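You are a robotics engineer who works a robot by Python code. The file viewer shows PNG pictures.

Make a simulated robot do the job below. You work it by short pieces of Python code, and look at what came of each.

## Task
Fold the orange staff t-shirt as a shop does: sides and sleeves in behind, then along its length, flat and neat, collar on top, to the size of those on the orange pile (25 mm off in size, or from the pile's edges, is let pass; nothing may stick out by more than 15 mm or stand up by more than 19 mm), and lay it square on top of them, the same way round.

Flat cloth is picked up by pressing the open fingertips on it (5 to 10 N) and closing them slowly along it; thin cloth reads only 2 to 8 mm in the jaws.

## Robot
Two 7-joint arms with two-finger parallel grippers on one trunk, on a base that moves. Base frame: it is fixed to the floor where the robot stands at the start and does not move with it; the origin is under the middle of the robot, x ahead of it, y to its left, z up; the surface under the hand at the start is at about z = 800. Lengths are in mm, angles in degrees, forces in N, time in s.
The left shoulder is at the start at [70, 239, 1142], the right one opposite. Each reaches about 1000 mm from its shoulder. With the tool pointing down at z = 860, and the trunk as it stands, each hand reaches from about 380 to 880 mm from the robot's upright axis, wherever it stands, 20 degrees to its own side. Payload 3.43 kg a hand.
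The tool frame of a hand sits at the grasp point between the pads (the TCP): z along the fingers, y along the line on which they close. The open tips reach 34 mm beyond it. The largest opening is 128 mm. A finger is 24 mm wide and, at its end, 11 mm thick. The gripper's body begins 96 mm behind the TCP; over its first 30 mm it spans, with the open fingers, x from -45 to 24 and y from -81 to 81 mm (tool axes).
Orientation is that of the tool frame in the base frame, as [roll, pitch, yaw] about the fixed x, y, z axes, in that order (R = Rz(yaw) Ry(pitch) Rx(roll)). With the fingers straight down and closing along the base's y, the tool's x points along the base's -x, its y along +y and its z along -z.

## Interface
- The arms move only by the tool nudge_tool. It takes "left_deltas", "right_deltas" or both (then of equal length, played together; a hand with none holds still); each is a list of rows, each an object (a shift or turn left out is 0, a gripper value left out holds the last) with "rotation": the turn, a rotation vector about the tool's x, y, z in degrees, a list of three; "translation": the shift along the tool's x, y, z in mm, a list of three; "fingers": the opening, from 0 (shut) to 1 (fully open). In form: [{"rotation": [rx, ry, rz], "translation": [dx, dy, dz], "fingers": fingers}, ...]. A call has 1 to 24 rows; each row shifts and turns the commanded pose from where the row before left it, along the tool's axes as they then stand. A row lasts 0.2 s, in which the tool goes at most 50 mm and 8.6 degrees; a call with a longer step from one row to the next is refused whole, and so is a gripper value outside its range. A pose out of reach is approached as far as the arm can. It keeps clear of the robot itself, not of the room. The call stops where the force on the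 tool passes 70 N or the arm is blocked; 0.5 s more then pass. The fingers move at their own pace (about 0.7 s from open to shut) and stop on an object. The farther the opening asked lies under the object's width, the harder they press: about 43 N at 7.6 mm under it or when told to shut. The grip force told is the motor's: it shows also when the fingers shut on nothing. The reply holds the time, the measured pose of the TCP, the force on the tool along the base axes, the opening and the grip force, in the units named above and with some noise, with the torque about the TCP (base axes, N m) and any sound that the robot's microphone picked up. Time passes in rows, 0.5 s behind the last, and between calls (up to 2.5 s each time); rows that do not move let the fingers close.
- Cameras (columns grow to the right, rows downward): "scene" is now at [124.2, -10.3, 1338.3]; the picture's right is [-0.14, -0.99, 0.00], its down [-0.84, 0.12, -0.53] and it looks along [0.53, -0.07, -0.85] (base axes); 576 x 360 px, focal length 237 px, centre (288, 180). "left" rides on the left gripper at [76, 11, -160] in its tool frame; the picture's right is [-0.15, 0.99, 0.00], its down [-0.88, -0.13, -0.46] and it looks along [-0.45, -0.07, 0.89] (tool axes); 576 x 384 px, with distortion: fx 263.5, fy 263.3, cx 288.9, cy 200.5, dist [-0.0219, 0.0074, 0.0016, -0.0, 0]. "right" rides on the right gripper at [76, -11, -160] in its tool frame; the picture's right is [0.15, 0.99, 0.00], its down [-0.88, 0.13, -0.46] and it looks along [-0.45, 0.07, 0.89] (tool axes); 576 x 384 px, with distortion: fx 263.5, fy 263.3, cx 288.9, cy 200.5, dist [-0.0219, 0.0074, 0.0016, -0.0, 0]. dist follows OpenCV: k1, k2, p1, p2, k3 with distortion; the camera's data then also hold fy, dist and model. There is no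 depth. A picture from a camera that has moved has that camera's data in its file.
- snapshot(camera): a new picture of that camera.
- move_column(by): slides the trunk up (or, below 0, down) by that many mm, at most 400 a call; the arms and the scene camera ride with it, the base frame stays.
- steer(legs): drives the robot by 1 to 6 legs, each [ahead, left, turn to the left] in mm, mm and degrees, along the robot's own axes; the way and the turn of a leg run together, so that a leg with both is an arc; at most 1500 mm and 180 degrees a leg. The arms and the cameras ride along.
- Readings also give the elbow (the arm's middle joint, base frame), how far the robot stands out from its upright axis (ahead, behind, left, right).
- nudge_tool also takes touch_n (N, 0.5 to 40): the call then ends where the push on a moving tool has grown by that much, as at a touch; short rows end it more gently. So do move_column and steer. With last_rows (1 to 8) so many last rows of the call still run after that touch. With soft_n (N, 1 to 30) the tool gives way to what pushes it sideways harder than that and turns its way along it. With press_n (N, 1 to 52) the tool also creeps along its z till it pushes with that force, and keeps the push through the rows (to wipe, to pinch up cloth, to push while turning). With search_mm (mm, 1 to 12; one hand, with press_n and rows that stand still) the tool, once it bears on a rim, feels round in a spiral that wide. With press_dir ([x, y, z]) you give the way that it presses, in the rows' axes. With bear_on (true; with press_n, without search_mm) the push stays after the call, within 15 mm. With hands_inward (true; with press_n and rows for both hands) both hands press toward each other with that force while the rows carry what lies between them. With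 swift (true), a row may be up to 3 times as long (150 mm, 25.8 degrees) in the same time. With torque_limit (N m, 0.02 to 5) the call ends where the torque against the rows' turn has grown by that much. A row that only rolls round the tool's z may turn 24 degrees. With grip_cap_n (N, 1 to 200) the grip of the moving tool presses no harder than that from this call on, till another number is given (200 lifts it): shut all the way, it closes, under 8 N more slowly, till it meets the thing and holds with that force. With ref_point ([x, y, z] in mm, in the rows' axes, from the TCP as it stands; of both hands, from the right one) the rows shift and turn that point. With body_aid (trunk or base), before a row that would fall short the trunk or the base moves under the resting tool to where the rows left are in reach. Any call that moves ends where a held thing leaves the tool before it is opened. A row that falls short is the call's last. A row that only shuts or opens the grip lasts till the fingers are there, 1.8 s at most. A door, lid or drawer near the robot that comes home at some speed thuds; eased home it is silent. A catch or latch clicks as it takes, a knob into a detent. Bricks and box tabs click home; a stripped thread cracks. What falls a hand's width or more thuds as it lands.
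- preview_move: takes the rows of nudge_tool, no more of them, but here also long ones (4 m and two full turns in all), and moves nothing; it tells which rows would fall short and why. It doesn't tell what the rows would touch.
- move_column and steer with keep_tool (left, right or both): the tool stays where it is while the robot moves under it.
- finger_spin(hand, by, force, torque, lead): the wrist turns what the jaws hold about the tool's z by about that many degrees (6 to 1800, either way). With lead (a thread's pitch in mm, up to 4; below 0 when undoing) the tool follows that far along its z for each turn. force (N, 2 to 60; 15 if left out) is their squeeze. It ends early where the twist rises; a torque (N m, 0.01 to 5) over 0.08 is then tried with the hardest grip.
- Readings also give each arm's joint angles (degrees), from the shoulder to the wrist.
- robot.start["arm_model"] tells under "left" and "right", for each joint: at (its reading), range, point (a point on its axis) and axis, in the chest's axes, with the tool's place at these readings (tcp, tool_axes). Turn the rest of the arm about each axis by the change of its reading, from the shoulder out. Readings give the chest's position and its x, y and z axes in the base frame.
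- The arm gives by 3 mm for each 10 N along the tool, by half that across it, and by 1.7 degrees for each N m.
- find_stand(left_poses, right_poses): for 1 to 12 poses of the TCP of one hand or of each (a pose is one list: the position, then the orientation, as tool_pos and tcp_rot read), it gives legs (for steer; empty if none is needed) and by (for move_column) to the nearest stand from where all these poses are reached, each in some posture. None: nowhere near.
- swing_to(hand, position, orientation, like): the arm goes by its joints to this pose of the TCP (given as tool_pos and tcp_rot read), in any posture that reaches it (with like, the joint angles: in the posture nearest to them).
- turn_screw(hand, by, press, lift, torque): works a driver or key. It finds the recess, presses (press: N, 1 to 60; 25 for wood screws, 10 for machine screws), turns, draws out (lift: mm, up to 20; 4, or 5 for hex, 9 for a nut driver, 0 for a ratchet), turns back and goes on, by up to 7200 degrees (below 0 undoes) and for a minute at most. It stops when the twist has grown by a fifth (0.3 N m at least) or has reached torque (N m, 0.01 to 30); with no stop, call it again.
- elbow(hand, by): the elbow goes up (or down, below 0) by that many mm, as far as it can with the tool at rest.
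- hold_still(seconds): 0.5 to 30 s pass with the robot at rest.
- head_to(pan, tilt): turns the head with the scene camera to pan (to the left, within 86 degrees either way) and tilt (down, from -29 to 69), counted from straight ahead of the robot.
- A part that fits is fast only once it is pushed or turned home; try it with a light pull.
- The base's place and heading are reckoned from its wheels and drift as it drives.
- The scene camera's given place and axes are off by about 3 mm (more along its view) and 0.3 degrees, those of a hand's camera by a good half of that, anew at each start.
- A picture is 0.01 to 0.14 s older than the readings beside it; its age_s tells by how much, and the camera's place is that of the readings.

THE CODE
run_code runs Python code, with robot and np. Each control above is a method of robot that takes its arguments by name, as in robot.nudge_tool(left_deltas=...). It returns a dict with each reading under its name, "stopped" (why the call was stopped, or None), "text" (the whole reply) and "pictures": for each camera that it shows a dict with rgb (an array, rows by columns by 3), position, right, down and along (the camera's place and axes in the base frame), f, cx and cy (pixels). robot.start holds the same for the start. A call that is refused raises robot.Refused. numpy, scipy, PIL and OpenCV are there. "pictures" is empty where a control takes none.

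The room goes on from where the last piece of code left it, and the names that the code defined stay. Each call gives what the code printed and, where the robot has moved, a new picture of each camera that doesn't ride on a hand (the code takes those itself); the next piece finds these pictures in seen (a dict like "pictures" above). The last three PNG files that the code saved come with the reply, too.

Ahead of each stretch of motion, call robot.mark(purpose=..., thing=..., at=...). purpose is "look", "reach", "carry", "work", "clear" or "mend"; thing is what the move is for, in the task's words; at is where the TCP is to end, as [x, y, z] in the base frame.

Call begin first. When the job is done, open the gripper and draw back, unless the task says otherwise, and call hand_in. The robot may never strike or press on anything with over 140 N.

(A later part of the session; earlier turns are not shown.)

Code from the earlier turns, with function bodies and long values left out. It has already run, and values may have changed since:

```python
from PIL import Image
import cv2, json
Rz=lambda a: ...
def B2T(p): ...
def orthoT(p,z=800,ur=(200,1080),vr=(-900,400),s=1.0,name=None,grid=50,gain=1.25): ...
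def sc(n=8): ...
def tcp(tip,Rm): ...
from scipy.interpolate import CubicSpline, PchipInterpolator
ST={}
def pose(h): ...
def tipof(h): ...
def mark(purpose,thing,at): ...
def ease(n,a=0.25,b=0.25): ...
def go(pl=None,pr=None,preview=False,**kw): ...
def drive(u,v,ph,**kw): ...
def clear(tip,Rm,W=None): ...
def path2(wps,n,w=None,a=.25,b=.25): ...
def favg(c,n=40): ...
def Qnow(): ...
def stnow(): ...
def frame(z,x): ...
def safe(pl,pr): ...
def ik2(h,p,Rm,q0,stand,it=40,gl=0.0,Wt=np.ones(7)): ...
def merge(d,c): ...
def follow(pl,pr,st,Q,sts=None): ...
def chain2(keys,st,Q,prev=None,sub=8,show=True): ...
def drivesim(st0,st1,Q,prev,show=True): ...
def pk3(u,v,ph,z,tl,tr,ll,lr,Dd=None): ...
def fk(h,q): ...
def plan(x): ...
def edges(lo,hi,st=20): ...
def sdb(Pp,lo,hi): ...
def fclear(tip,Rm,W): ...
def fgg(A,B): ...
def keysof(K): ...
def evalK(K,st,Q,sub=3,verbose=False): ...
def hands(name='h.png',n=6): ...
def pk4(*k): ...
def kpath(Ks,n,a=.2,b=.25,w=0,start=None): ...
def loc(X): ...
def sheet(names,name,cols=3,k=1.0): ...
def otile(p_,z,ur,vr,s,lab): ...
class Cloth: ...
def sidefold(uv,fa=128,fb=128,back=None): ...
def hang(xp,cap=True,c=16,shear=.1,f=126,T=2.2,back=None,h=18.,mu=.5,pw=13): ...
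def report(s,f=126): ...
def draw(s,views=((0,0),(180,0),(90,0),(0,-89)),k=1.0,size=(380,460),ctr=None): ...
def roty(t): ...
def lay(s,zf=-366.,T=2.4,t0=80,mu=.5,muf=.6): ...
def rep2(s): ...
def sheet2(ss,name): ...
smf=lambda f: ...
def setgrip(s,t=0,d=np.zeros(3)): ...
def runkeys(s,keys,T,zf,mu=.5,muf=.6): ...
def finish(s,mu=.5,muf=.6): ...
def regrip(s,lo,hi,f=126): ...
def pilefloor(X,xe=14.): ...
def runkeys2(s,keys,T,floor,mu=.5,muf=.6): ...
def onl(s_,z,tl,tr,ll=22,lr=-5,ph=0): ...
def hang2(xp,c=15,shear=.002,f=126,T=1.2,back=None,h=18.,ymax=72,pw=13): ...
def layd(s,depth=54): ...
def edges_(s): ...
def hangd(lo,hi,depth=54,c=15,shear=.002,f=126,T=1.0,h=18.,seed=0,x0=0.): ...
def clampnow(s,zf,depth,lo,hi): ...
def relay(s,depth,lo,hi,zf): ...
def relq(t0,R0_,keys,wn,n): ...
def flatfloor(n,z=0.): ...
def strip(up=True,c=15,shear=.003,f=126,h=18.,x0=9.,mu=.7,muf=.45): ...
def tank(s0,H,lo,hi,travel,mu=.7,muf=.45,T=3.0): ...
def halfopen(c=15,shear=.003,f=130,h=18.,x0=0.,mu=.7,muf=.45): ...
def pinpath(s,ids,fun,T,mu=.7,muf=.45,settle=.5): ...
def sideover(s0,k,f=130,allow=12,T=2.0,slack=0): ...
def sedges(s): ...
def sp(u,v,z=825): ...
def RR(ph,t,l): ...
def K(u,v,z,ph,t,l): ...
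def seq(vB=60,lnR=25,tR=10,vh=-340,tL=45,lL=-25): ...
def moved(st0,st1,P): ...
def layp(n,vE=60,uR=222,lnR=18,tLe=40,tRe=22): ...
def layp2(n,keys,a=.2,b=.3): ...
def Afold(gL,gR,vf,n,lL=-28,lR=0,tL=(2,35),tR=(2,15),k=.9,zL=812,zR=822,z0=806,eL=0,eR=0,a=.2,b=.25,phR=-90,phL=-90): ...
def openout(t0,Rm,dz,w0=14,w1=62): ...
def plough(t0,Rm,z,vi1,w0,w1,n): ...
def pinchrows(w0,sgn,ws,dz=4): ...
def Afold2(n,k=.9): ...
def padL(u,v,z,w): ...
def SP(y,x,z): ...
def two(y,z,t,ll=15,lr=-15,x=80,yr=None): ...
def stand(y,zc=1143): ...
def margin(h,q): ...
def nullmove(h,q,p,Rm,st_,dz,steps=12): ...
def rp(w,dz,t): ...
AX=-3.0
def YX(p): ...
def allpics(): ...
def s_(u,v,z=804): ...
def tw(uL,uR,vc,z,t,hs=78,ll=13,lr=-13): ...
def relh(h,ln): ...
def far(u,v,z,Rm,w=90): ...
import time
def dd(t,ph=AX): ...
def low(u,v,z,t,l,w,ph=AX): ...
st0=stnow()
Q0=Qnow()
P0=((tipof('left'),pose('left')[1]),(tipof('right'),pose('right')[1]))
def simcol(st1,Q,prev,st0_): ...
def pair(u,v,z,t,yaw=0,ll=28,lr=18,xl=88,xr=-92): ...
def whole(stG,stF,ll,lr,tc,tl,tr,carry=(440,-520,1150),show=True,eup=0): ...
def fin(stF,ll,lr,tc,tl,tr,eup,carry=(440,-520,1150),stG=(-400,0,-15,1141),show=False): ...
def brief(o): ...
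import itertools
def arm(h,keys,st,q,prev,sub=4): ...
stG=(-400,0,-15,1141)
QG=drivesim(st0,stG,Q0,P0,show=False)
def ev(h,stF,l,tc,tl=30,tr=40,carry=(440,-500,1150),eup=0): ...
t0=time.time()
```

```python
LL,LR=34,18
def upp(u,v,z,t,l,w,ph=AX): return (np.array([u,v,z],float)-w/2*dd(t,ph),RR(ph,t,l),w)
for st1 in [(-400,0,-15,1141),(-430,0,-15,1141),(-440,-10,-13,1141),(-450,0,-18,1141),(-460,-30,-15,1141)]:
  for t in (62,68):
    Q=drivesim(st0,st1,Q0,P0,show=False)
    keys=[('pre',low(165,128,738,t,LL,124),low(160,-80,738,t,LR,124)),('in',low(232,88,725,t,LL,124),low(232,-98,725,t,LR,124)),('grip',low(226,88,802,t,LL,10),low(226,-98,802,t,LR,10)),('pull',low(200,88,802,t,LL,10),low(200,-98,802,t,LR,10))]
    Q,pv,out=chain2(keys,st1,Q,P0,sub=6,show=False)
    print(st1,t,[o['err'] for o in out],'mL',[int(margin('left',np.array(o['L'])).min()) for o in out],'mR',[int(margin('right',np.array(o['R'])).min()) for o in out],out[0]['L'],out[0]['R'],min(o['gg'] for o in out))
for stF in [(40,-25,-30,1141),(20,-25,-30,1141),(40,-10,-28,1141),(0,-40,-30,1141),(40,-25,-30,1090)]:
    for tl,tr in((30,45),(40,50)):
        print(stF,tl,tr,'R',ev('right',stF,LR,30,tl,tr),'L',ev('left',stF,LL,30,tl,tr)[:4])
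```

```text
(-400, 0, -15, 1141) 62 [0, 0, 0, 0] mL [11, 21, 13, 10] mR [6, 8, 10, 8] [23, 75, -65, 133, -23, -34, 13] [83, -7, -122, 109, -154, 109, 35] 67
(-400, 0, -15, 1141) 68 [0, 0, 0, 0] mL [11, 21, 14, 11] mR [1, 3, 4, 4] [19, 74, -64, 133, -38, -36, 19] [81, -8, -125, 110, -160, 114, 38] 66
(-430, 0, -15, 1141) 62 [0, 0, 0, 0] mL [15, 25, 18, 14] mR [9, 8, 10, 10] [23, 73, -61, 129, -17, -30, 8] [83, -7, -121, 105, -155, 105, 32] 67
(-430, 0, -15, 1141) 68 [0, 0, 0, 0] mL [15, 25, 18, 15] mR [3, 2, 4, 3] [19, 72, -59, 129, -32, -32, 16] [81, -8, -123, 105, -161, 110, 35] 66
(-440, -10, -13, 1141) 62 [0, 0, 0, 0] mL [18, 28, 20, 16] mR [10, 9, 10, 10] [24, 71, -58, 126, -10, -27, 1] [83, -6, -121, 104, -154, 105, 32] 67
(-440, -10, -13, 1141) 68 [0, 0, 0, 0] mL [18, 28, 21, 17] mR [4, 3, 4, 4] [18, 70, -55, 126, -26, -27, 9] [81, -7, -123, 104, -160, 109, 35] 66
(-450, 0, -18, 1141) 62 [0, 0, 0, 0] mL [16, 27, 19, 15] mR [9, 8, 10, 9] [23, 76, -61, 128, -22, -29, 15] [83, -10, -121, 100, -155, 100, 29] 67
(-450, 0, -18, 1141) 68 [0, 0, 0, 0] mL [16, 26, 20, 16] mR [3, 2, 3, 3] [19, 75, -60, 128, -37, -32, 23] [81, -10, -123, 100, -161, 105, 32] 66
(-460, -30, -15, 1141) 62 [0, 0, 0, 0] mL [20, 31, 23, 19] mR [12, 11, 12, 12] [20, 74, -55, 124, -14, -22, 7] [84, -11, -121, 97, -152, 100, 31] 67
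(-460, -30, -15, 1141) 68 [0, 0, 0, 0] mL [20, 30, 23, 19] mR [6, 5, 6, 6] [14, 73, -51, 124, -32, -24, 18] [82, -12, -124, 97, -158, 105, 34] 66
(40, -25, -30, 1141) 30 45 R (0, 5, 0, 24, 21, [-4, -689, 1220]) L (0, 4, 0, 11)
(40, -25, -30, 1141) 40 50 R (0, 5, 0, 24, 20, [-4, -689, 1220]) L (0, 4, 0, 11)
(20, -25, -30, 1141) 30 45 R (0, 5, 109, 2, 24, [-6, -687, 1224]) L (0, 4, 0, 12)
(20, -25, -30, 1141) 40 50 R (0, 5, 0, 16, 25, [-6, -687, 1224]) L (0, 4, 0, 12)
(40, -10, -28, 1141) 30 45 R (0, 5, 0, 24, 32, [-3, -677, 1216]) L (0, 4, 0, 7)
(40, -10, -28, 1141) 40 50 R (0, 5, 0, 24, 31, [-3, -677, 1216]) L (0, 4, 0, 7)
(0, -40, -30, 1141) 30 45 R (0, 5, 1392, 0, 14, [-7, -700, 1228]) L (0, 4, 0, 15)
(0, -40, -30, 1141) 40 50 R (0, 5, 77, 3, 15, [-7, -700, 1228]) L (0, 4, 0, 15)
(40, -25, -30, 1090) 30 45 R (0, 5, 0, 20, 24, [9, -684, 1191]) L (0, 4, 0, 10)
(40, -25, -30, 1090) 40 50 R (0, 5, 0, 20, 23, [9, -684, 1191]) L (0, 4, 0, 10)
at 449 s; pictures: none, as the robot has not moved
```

```python
mark('reach','open end of the folded orange t-shirt',(200,0,790))
r=drive(-440,-12,-14,keep_tool='both')
print(r['stopped'] if isinstance(r,dict) else r)
print(tipof('left'),tipof('right'),stnow(),np.round(Qnow()))
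T=64
def viaup(h,v1,l,n=16):
    p,Rm=pose(h);tip=tipof(h);u0=tip+45*dd(0);out=[];s=ease(n)
    l0=18 if h=='left' else -18
    for f in s:
        t=T*f;w=90+34*min(1,f*1.5);up=u0+(np.array([214,v1,850])-u0)*f;up[2]=u0[2]+(850-u0[2])*min(1,f*3)
        out.append(upp(*up,t,l0+(l-l0)*f,w))
    return out
pl=viaup('left',125,LL);pr=viaup('right',-84,LR)
print(pl[-1][0],pr[-1][0]);print(follow(pl,pr,stnow(),Qnow())[1]);print(safe(pl,pr))
```

```text
t 453.0 stopped None
left tip [139.9  94.2 837.4] z [-0.  -0.3 -0.9] y [ 1.  -0.1  0. ] F [ 0.5 -2.9 -1.1] w 89.9 g 0.1 q [ 68  59 -68 118  88 -80 -23] elb [  -3.  481. 1060.]
right tip [139.8 -46.2 834.4] z [ 0.   0.3 -0.9] y [ 1.  -0.1 -0. ] F [-0.6  1.5  1.7] w 90.3 g 0.0 q [ 84  12 -89  92 -90  73 -22] elb [ -37. -424. 1098.]
base [-442.8, -66.2, -7.7] chest [-433.0, -64.1, 1143.3]
  > stops so far: 1
None
[139.9  94.2 837.4] [139.8 -46.2 834.4] (np.float64(-447.4476704450284), np.float64(-15.648073789360994), -14.2, 1143.3) [[ 68.  59. -68. 118.  88. -80. -23.]
 [ 84.  12. -89.  92. -90.  73. -22.]]
[186.9 126.4 794.3] [186.9 -82.6 794.3]
{'err': 0, 'L': [21, 73, -57, 126, -20, -26, 9], 'eL': [-153, 571, 1006], 'cL': {}, 'R': [82, -8, -121, 101, -157, 105, 31], 'eR': [-16, -284, 1067], 'cR': {}, 'gg': 88, 'ad': 277}
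max step {'left_deltas': (np.float64(8.1), np.float64(5.0)), 'right_deltas': (np.float64(7.7), np.float64(5.6))}
every row is in reach
True
at 453 s; pictures: scene
```

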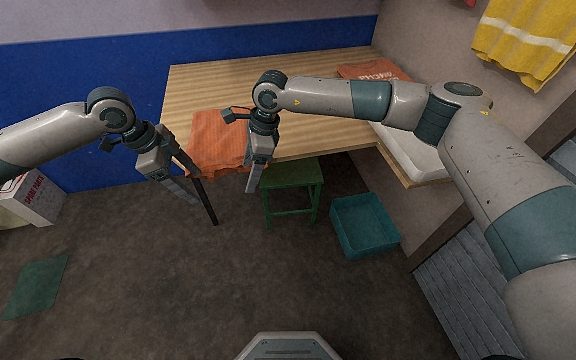

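```python
mark('reach','open end of the folded orange t-shirt',tcp(*pl[-1][:2]))
go(pl,pr)
S=sc(10);Lp=favg('left',12);Rp=favg('right',12)
L1,R1,S1=Lp,Rp,S
def sv(p,n,k=2): Image.fromarray(cv2.resize(p['rgb'],None,fx=k,fy=k,interpolation=cv2.INTER_CUBIC)).save(n)
sv(Lp,'b.png');sv(Rp,'c.png')
Image.fromarray(cv2.resize(S['rgb'][60:240,110:350],None,fx=5,fy=5,interpolation=cv2.INTER_CUBIC)).save('a.png')
```

```text
max step {'left_deltas': (np.float64(8.1), np.float64(5.0)), 'right_deltas': (np.float64(7.7), np.float64(5.6))}
t 457.4 stopped None
left tip [186.4 126.6 793.9] z [ 0.7 -0.6 -0.4] y [ 0.4 -0.   0.9] F [ 1.9 -0.8  0. ] w 122.8 g 0.1 q [ 19  73 -56 128 -20 -27   9] elb [-152.  572. 1006.]
right tip [186.2 -83.3 794. ] z [ 0.8 -0.3 -0.4] y [ 0.4 -0.   0.9] F [-2.   2.6  1.6] w 123.2 g 0.1 q [  86  -10 -125  103 -152  104   38] elb [  -6. -268. 1096.]
base [-442.8, -66.2, -7.7] chest [-434.2, -63.1, 1144.0]
  > left joints allow a turn about the tool's z of: [210.0, -290.0]
  > right joints allow a turn about the tool's z of: [140.0, -220.0]
  > stops so far: 1
at 457 s; pictures: scene, b.png, c.png, a.png
```

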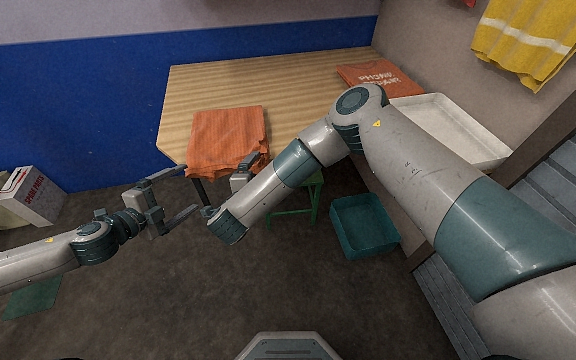

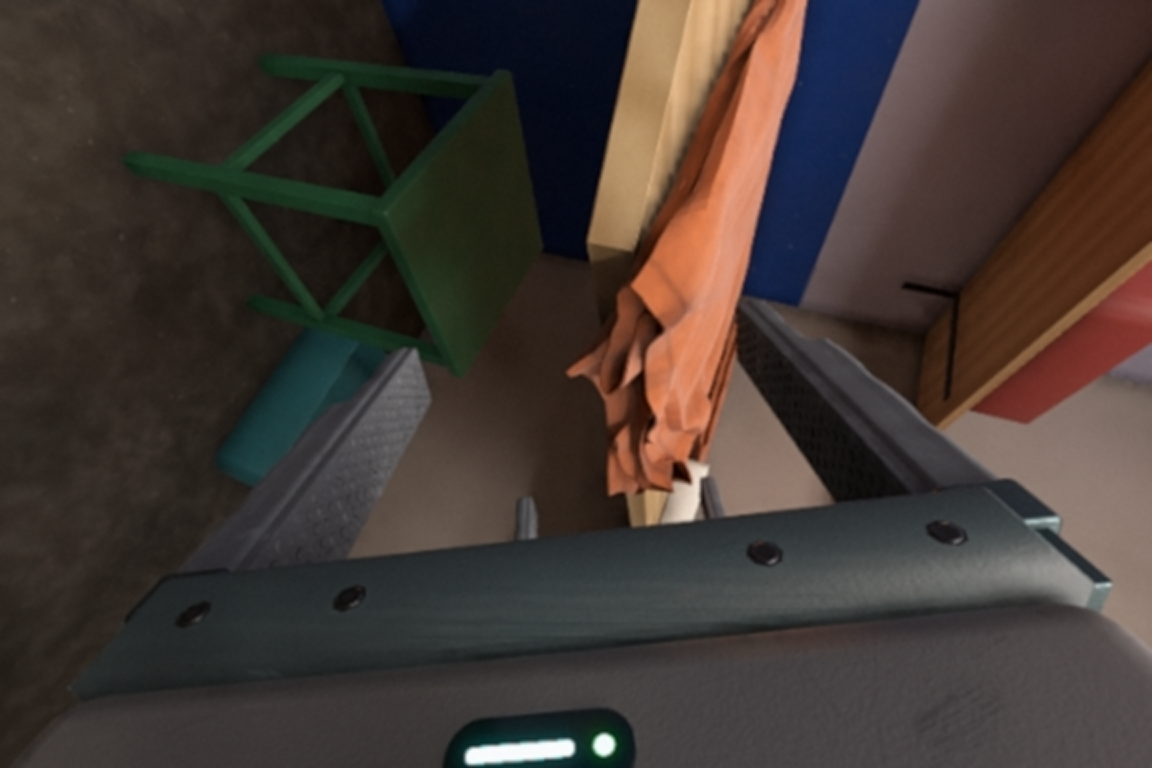

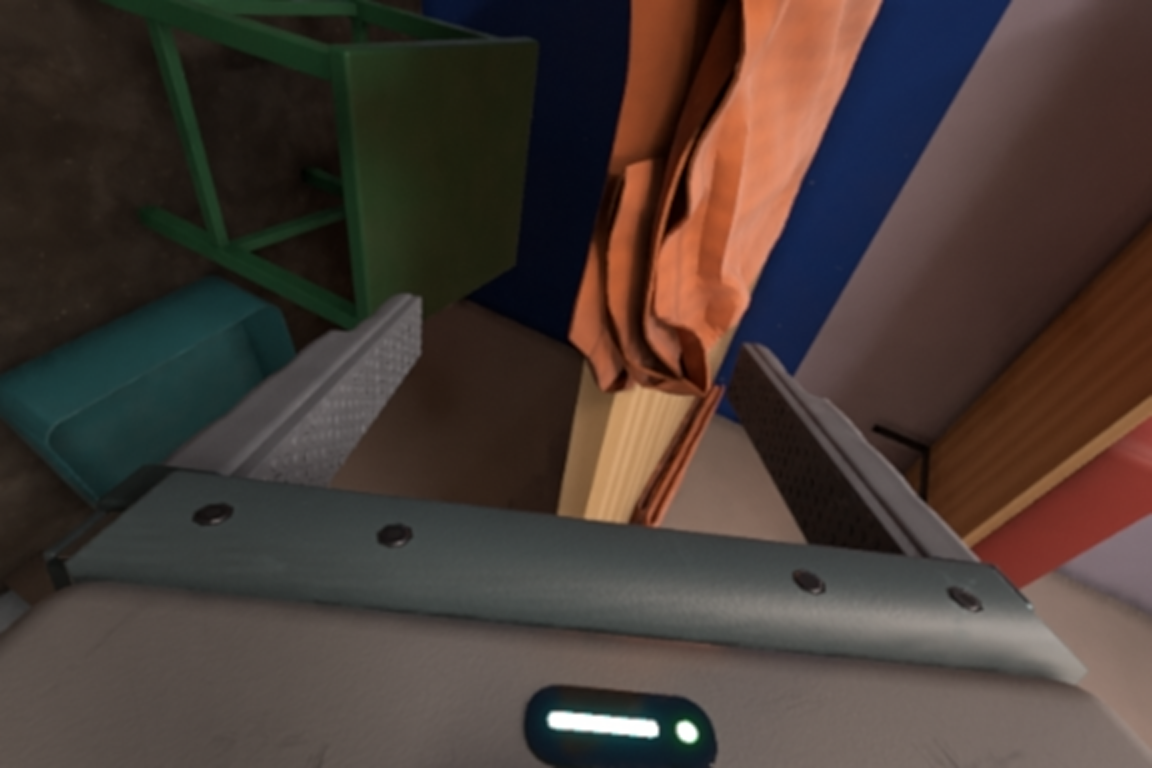

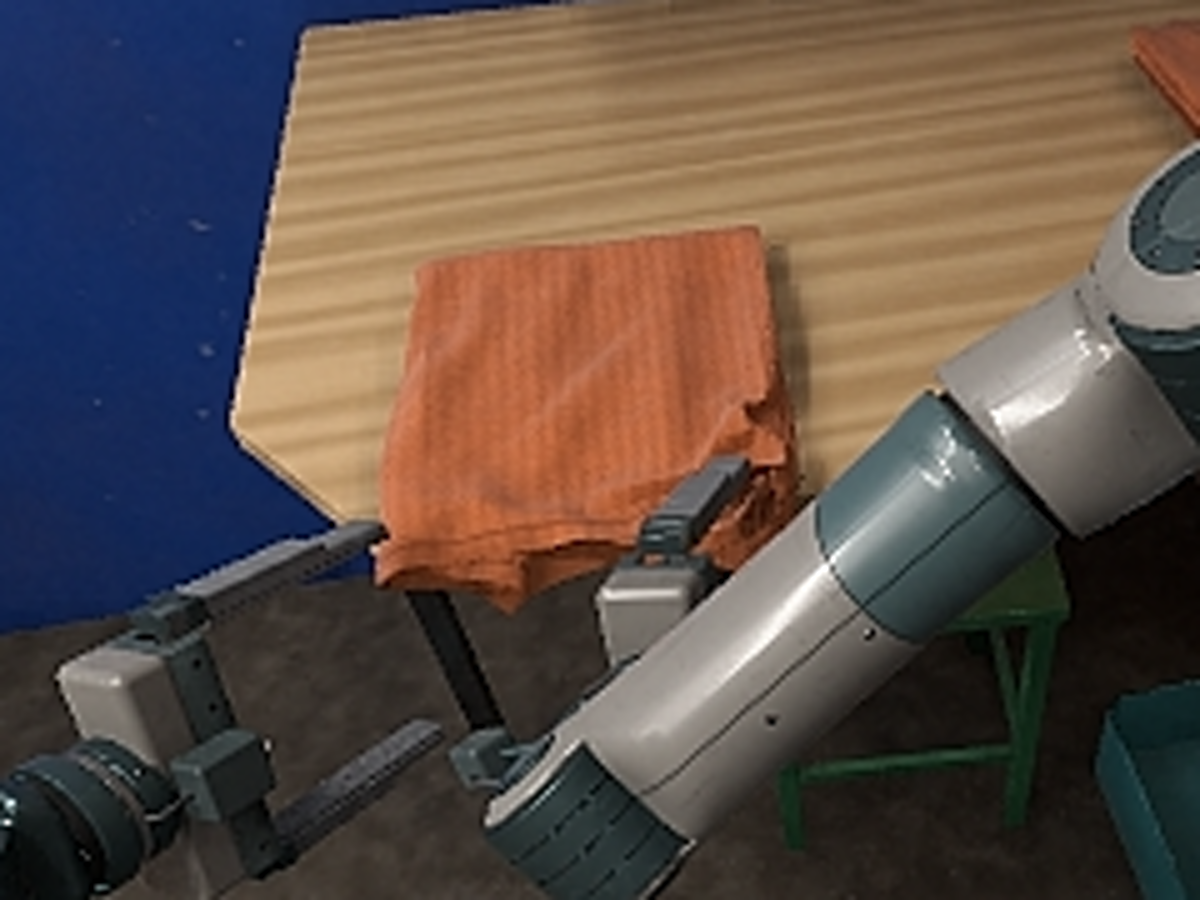

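```python
def vcam(p,target,fov=30,size=(1100,700),name=None,gain=1.3):
    "virtual upright view toward target (table frame)"
    C=B2T(p['position']);f=np.asarray(target,float)-C;f/=np.linalg.norm(f);r=np.cross(f,[0,0,1]);r/=np.linalg.norm(r);d=np.cross(f,r);F=size[0]/2/np.tan(np.radians(fov/2))
    X,Y=np.meshgrid(np.arange(size[0])-size[0]/2,np.arange(size[1])-size[1]/2);D=f+X[...,None]/F*r+Y[...,None]/F*d
    a,b,c=[D@B2T(p[k]) for k in('right','down','along')];x,y=a/c,b/c
    if p.get('dist') is not None:
        k1,k2,p1,p2,_=p['dist'];r2=x*x+y*y;s=1+k1*r2+k2*r2*r2;x,y=x*s+2*p1*x*y+p2*(r2+2*x*x),y*s+p1*(r2+2*y*y)+2*p2*x*y
    src=p.get('f_rgb',p['rgb']).astype(np.float32)
    im=cv2.remap(src,(x*p['f']+p['cx']).astype(np.float32),(y*p.get('fy',p['f'])+p['cy']).astype(np.float32),cv2.INTER_CUBIC)
    im=np.clip(im*gain,0,255).astype(np.uint8)
    V=dict(C=C,f=f,r=r,d=d,F=F,size=size,im=im)
    if name: Image.fromarray(im).save(name)
    return V
def vray(V,x,y): 
    D=V['f']+(x-V['size'][0]/2)/V['F']*V['r']+(y-V['size'][1]/2)/V['F']*V['d'];return V['C'],D/np.linalg.norm(D)
def vhit(V,x,y,ax,val):
    C,D=vray(V,x,y);return C+D*(val-C[ax])/D[ax]
def vproj(V,P_):
    D=np.asarray(P_,float)-V['C'];return np.array([D@V['r'],D@V['d']])/(D@V['f'])*V['F']+np.array(V['size'])/2
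def vtri(obs):
    A=np.zeros((3,3));b=np.zeros(3);rs=[vray(*o) for o in obs]
    for C,D in rs: M=np.eye(3)-np.outer(D,D);A+=M;b+=M@C
    P_=np.linalg.solve(A,b);return np.round(P_,1),[round(float(np.linalg.norm(np.cross(P_-C,D))),1) for C,D in rs]
def vline(V,im,A_,B_,col=(0,255,0)):
    for f in np.linspace(0,1,30): cv2.circle(im,tuple(np.round(vproj(V,np.array(A_)*(1-f)+np.array(B_)*f)).astype(int).tolist()),1,col,-1)
Lp=favg('left',30);Rp=favg('right',30);S=sc(30);L1,R1,S1=Lp,Rp,S
VL=vcam(Lp,(225,80,805),60);VR=vcam(Rp,(235,-70,810),60);VS=vcam(S,(270,0,815),28)
for V,n in((VL,'a.png'),(VR,'b.png'),(VS,'c.png')):
    im=V['im'].copy();vline(V,im,(234,135,800),(234,-400,800));Image.fromarray(im).save(n);print(V['C'])
```

```text
[ 94.5 303.  855.7]
[ 43.7  56.4 854.1]
[-315.6  -48.  1350.6]
at 457 s; pictures: a.png, b.png, c.png
```

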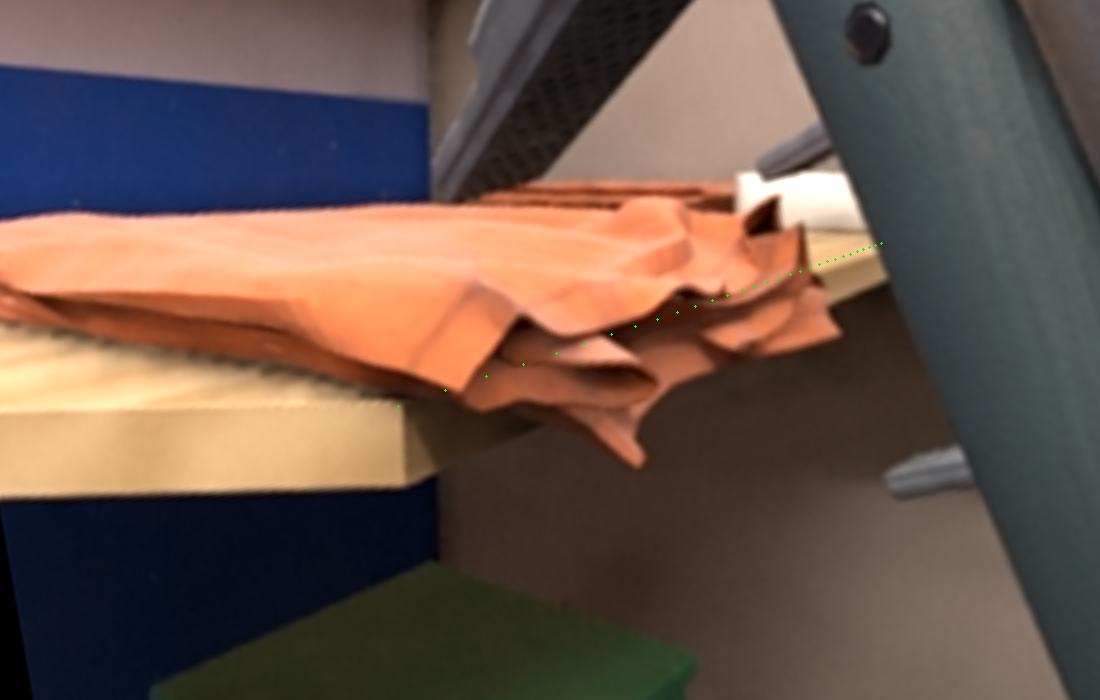

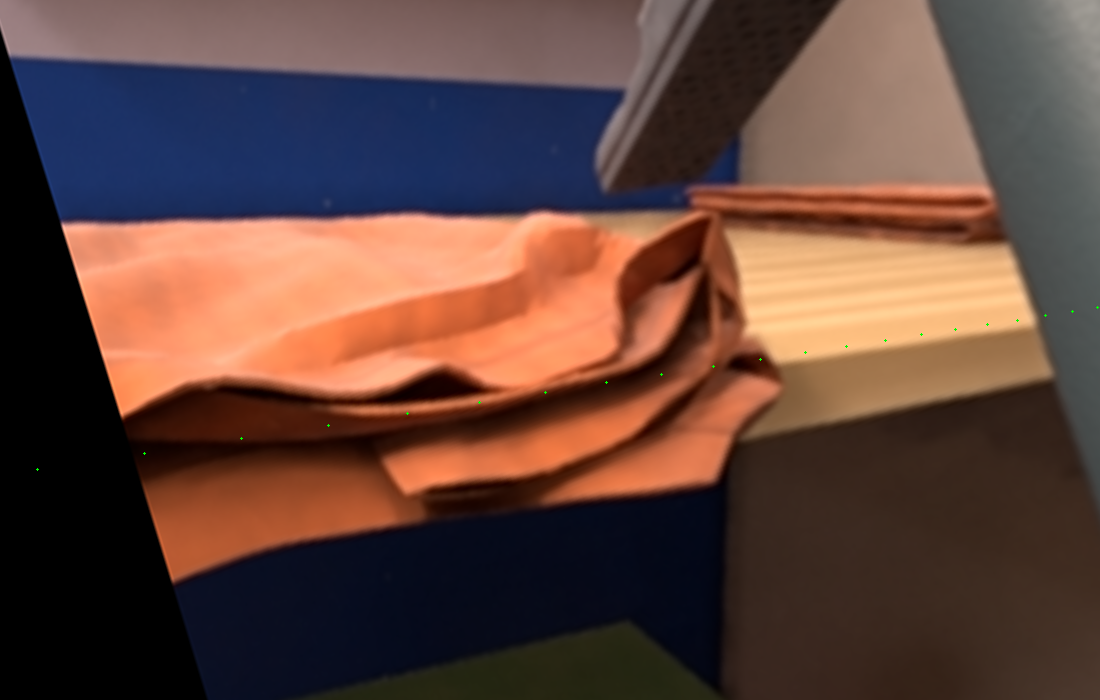

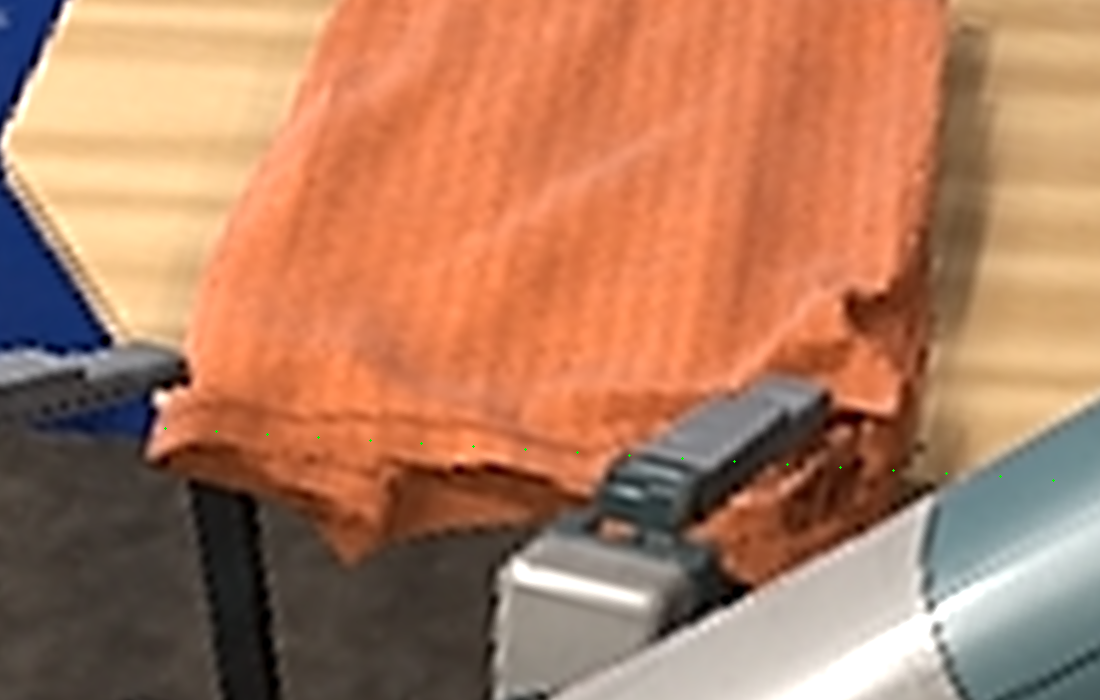

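```python
F_={'hem R corner':[(VR,710,212),(VL,778,198),(VS,895,412)],
'hump R':[(VR,560,213),(VL,665,200),(VS,852,290)],
'collar tip R':[(VR,718,483),(VL,840,337)],
'R2 (780,383)':[(VR,780,383),(VL,820,290)],
'flap corner R':[(VR,412,495),(VL,742,353)],
'hem wave':[(VR,445,368),(VL,740,283)],
'hem wave2':[(VR,210,380),(VL,685,288),(VS,480,465)],
'collar tip L':[(VL,640,468),(VS,352,565)],
'hem L corner':[(VL,464,390),(VS,148,458)],
'L flap tip':[(VL,657,382),(VS,385,500)],
'table corner':[(VL,405,403),(VS,150,400)]}
for k,o in F_.items(): print(k,*vtri(o))
print('edge L top',vhit(VL,405,403,2,800),'R',vhit(VR,800,360,2,800),vhit(VR,1025,327,2,800),'Lfar',vhit(VL,830,262,2,800))
print('corner by u',vhit(VL,405,403,0,234),vhit(VL,405,486,0,234))
print('edge S',vhit(VS,940,492,2,800),vhit(VS,115,345,2,800),vhit(VS,5,160,2,800))
orthoT(S,815,(150,600),(-250,300),2.0,'a.png')
```

```text
hem R corner [ 224.1 -116.8  840.8] [4.5, 1.1, 3.6]
hump R [ 276.5 -104.8  841.1] [3.2, 4.6, 3.4]
collar tip R [183.8 -78.7 788.1] [0.6, 0.6]
R2 (780,383) [ 202.3 -115.9  801.6] [0.6, 0.6]
flap corner R [203.5 -17.6 790.9] [1.4, 1.4]
hem wave [208.5 -27.7 814.1] [1.0, 1.0]
hem wave2 [209.8  18.1 816.8] [1.7, 1.1, 1.3]
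collar tip L [203.2  64.8 769.4] [1.1, 1.1]
hem L corner [213.7 135.9 806.1] [0.7, 0.7]
L flap tip [207.   52.1 794.4] [2.6, 2.6]
table corner [234.  138.2 805.9] [5.7, 5.7]
edge L top [234.6 131.5 800. ] R [ 226.5 -149.8  800. ] [ 223.3 -258.   800. ] Lfar [ 231.6 -249.6  800. ]
corner by u [234.  132.3 800.2] [234.  133.2 780. ]
edge S [ 224.7 -139.1  800. ] [275.9 162.6 800. ] [383.2 233.  800. ]
at 457 s; pictures: a.png
```

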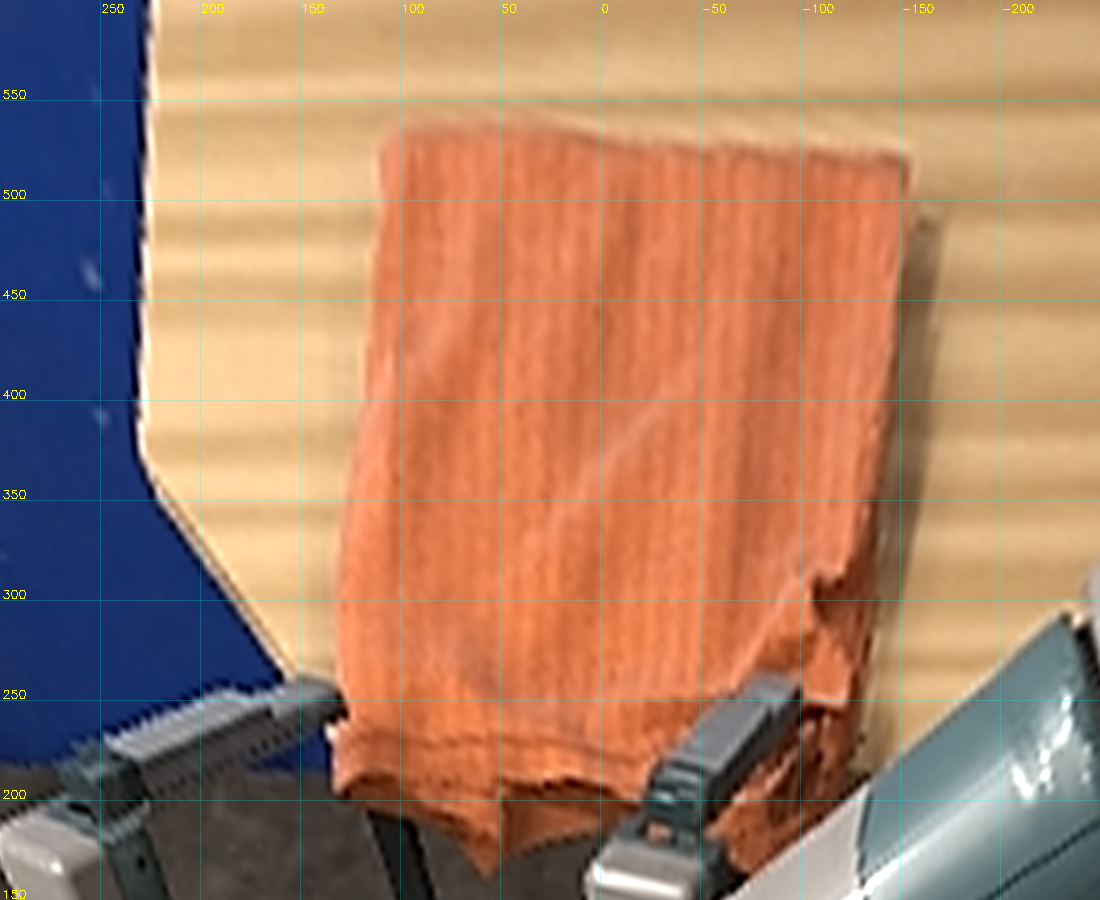

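```python
PH=-4.0
def spl(keys,n,a=.2,b=.2,ts=None):
    Kk=np.array(keys,float)
    if ts is None:
        d=np.linalg.norm(np.diff(Kk,axis=0),axis=1)+1e-3;ts=np.r_[0,np.cumsum(d)]/d.sum()
    return PchipInterpolator(ts,Kk)(np.clip(ease(n,a,b),0,1))
def lownow(h,t=T,ph=PH): return tipof(h)-ST[h+'_width']/2*dd(t,ph)
def uppnow(h,t=T,ph=PH): return tipof(h)+ST[h+'_width']/2*dd(t,ph)
ts=[0,.17,.3,.42,.62,.8,1]
kr=[(*uppnow('right'),124),(268,-104,857,124),(299,-109,851,124),(300,-109,825,124),(270,-107,823,100),(249,-105,822,62),(231.5,-104,821.5,23)]
kl=[(*lownow('left'),124),(190,108,741,124),(212,92,744,124),(224,83,748,118),(225,81,764,92),(223.5,80,783,60),(223.5,80,801,32)]
pr=[upp(*k[:3],T,LR,k[3],PH) for k in spl(kr,24,.1,.15,ts)];pl=[low(*k[:3],T,LL,k[3],PH) for k in spl(kl,24,.1,.15,ts)]
for x,y in list(zip(pl,pr))[1::2]: print(np.round(x[0]-x[2]/2*dd(T,PH)),np.round(x[0]+x[2]/2*dd(T,PH)),'|',np.round(y[0]-y[2]/2*dd(T,PH)),np.round(y[0]+y[2]/2*dd(T,PH)))
print(follow(pl,pr,stnow(),Qnow())[1])
if safe(pl,pr):
    mark('reach','open end of the folded orange t-shirt',tcp(*pr[-1][:2]));go(pl,pr)
    def look3(tl=(225,80,805),tr=(235,-70,810),n=16,fov=60):
        global Lp,Rp,S,VL,VR,VS
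        Lp=favg('left',n);Rp=favg('right',n);S=sc(n)
        VL=vcam(Lp,tl,fov,name='a.png');VR=vcam(Rp,tr,fov,name='b.png');VS=vcam(S,(290,0,815),34,name='c.png')
    look3()
```

```text
[169. 122. 739.] [223. 119. 851.] | [177. -89. 742.] [232. -93. 853.]
[185. 111. 741.] [240. 107. 852.] | [206. -98. 745.] [ 261. -102.  857.]
[202. 100. 742.] [256.  96. 854.] | [ 233. -104.  744.] [ 288. -107.  855.]
[215.  89. 745.] [270.  86. 856.] | [ 245. -105.  735.] [ 299. -109.  847.]
[224.  83. 748.] [276.  79. 854.] | [ 246. -105.  714.] [ 300. -109.  825.]
[225.  82. 754.] [272.  78. 851.] | [ 239. -105.  718.] [ 290. -108.  824.]
[225.  81. 762.] [266.  78. 848.] | [ 228. -104.  731.] [ 273. -107.  823.]
[224.  80. 771.] [259.  78. 843.] | [ 223. -104.  745.] [ 261. -106.  823.]
[224.  80. 781.] [251.  78. 838.] | [ 222. -103.  763.] [ 251. -105.  822.]
[224.  80. 790.] [245.  79. 834.] | [ 221. -103.  780.] [ 242. -105.  822.]
[224.  80. 798.] [240.  79. 831.] | [ 221. -103.  794.] [ 234. -104.  822.]
[224.  80. 801.] [237.  79. 830.] | [ 221. -103.  801.] [ 232. -104.  821.]
{'err': 0, 'L': [35, 67, -65, 123, -6, -29, -2], 'eL': [-105, 539, 992], 'cL': {}, 'R': [88, -8, -124, 98, -151, 97, 34], 'eR': [-10, -284, 1114], 'cR': {}, 'gg': 55, 'ad': 251}
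max step {'left_deltas': (np.float64(10.4), np.float64(1.1)), 'right_deltas': (np.float64(16.2), np.float64(0.9))}
every row is in reach
max step {'left_deltas': (np.float64(10.4), np.float64(1.1)), 'right_deltas': (np.float64(16.2), np.float64(0.9))}
t 462.7 stopped None
left tip [230.8  79.2 815.4] z [ 0.7 -0.6 -0.4] y [ 0.4 -0.   0.9] F [ 2.2 -0.9  0. ] w 29.6 g 0.0 q [ 35  67 -65 124  -7 -30  -2] elb [-102.  541.  993.]
right tip [ 227.8 -103.2  811.4] z [ 0.8 -0.4 -0.4] y [ 0.4 -0.   0.9] F [-2.5  2.6  0.1] w 21.5 g 0.0 q [  88   -7 -124   99 -152   98   34] elb [  -6. -287. 1113.]
base [-442.8, -66.2, -7.7] chest [-433.8, -63.3, 1143.3]
  > left joints allow a turn about the tool's z of: [220.0, -290.0]
  > right joints allow a turn about the tool's z of: [150.0, -90.0]
  > stops so far: 1
at 463 s; pictures: scene, a.png, b.png, c.png
```

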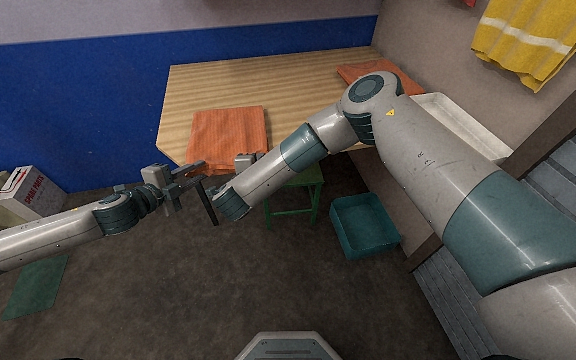

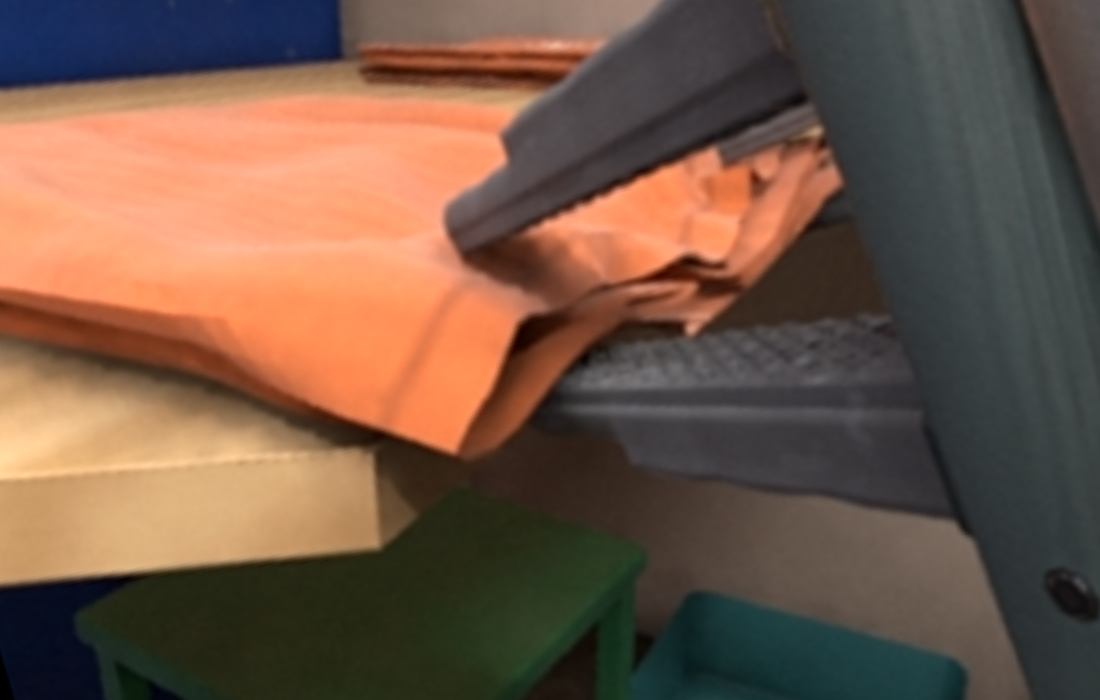

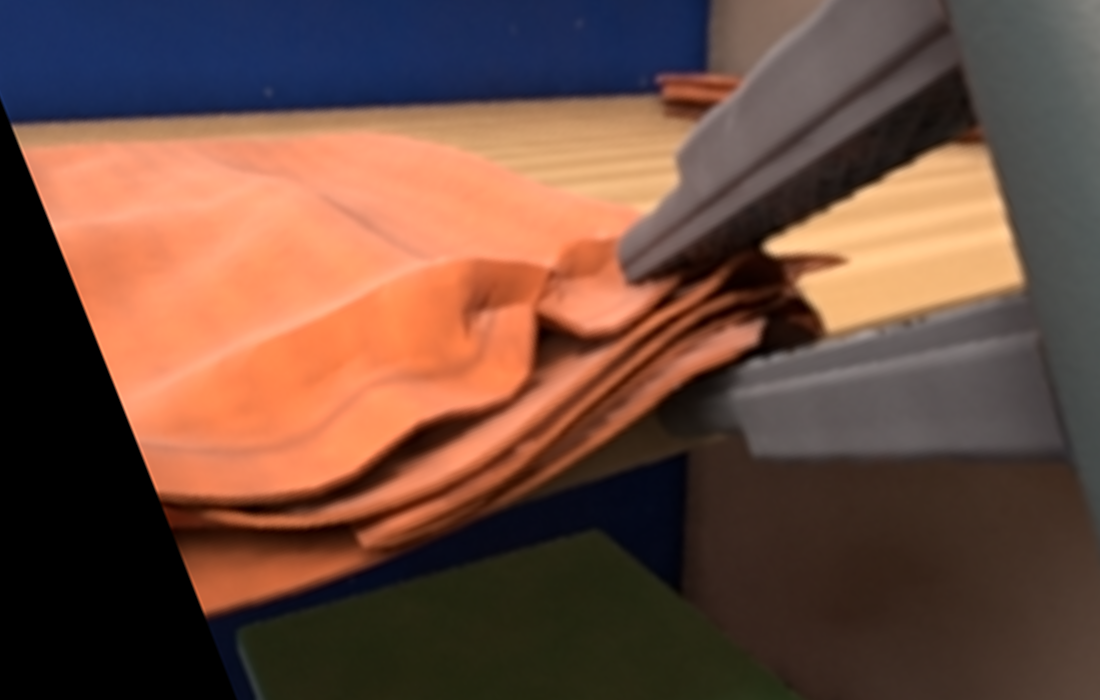

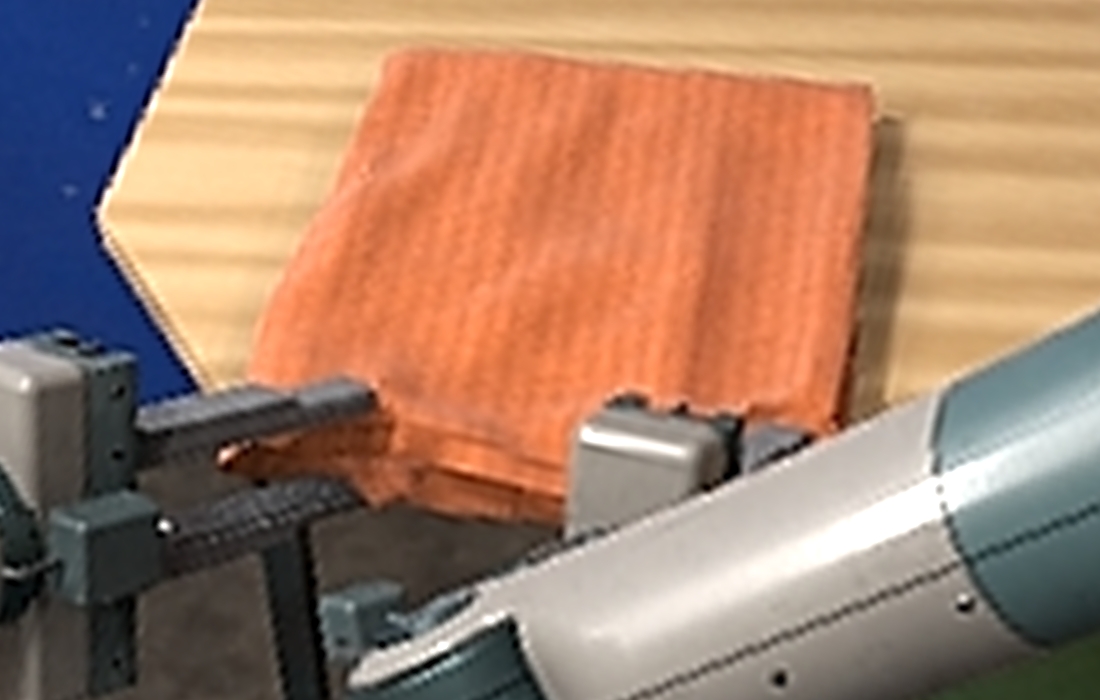

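```python
ax=Rz(PH)@np.array([1.,0,0])
aL=np.array([223.5,80,801.]);aR=np.array([221.5,-103,801.])
wl=[25,20,16,12,9,7,7,0,0];wr=[19,16,13,11,9,7,7,0,0]
def clampP(a,l,ws,wf=6,t=T): return [(low(*a,t,l,max(w,wf),PH)[0],RR(PH,t,l),w) for w in ws]
pl=clampP(aL,LL,wl);pr=clampP(aR,LR,wr)
if safe(pl,pr):
    mark('reach','open end of the folded orange t-shirt',tcp(*pr[-1][:2]));go(pl,pr)
    print(ST['left_width'],ST['left_gripper_force'],ST['right_width'],ST['right_gripper_force'])
    if min(ST['left_gripper_force'],ST['right_gripper_force'])>15:
        s=ease(7)
        pl2=[(pl[-1][0]-ax*29*f,pl[-1][1],0) for f in s];pr2=[(pr[-1][0]-ax*21*f,pr[-1][1],0) for f in s]
        mark('work','folded orange t-shirt, drawn out over the table edge',tcp(*pr2[-1][:2]));go(pl2,pr2)
    look3((215,80,805),(225,-70,810))
```

```text
max step {'left_deltas': (np.float64(3.6), np.float64(0.2)), 'right_deltas': (np.float64(2.8), np.float64(0.4))}
every row is in reach
max step {'left_deltas': (np.float64(3.6), np.float64(0.2)), 'right_deltas': (np.float64(2.8), np.float64(0.4))}
t 465.2 stopped None
left tip [225.8  79.9 807.6] z [ 0.7 -0.6 -0.3] y [ 0.4 -0.   0.9] F [ 4.1 -0.7  6.7] w 5.2 g 39.6 q [ 33  67 -64 124 -10 -30   0] elb [-108.  541.  985.]
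right tip [ 223.6 -103.2  808.2] z [ 0.8 -0.4 -0.4] y [ 0.4 -0.   0.9] F [0.4 1.6 9.4] w 6.7 g 43.1 q [  87   -8 -125   99 -153  100   35] elb [  -6. -284. 1105.]
base [-442.7, -66.2, -7.7] chest [-435.1, -63.5, 1143.4]
  > left joints allow a turn about the tool's z of: [220.0, -290.0]
  > right joints allow a turn about the tool's z of: [150.0, -220.0]
  > stops so far: 1
5.2 39.6 6.7 43.1
max step {'left_deltas': (np.float64(4.9), np.float64(0.8)), 'right_deltas': (np.float64(4.2), np.float64(1.7))}
t 467.6 stopped None
left tip [194.4  82.1 800.8] z [ 0.7 -0.6 -0.4] y [ 0.5 -0.   0.9] F [ 1.8 -0.5  0.1] w 4.8 g 37.2 q [ 29  68 -63 128 -12 -32   1] elb [-121.  549.  987.]
right tip [ 200.  -101.3  800.2] z [ 0.8 -0.4 -0.4] y [ 0.5 -0.   0.9] F [-3.4  1.9  3.5] w 6.7 g 42.8 q [  88   -8 -125  103 -151  101   36] elb [  -6. -284. 1107.]
base [-442.8, -66.2, -7.7] chest [-434.5, -63.3, 1142.9]
  > left joints allow a turn about the tool's z of: [220.0, -290.0]
  > right joints allow a turn about the tool's z of: [150.0, -230.0]
  > stops so far: 1
at 468 s; pictures: scene, a.png, b.png, c.png
```

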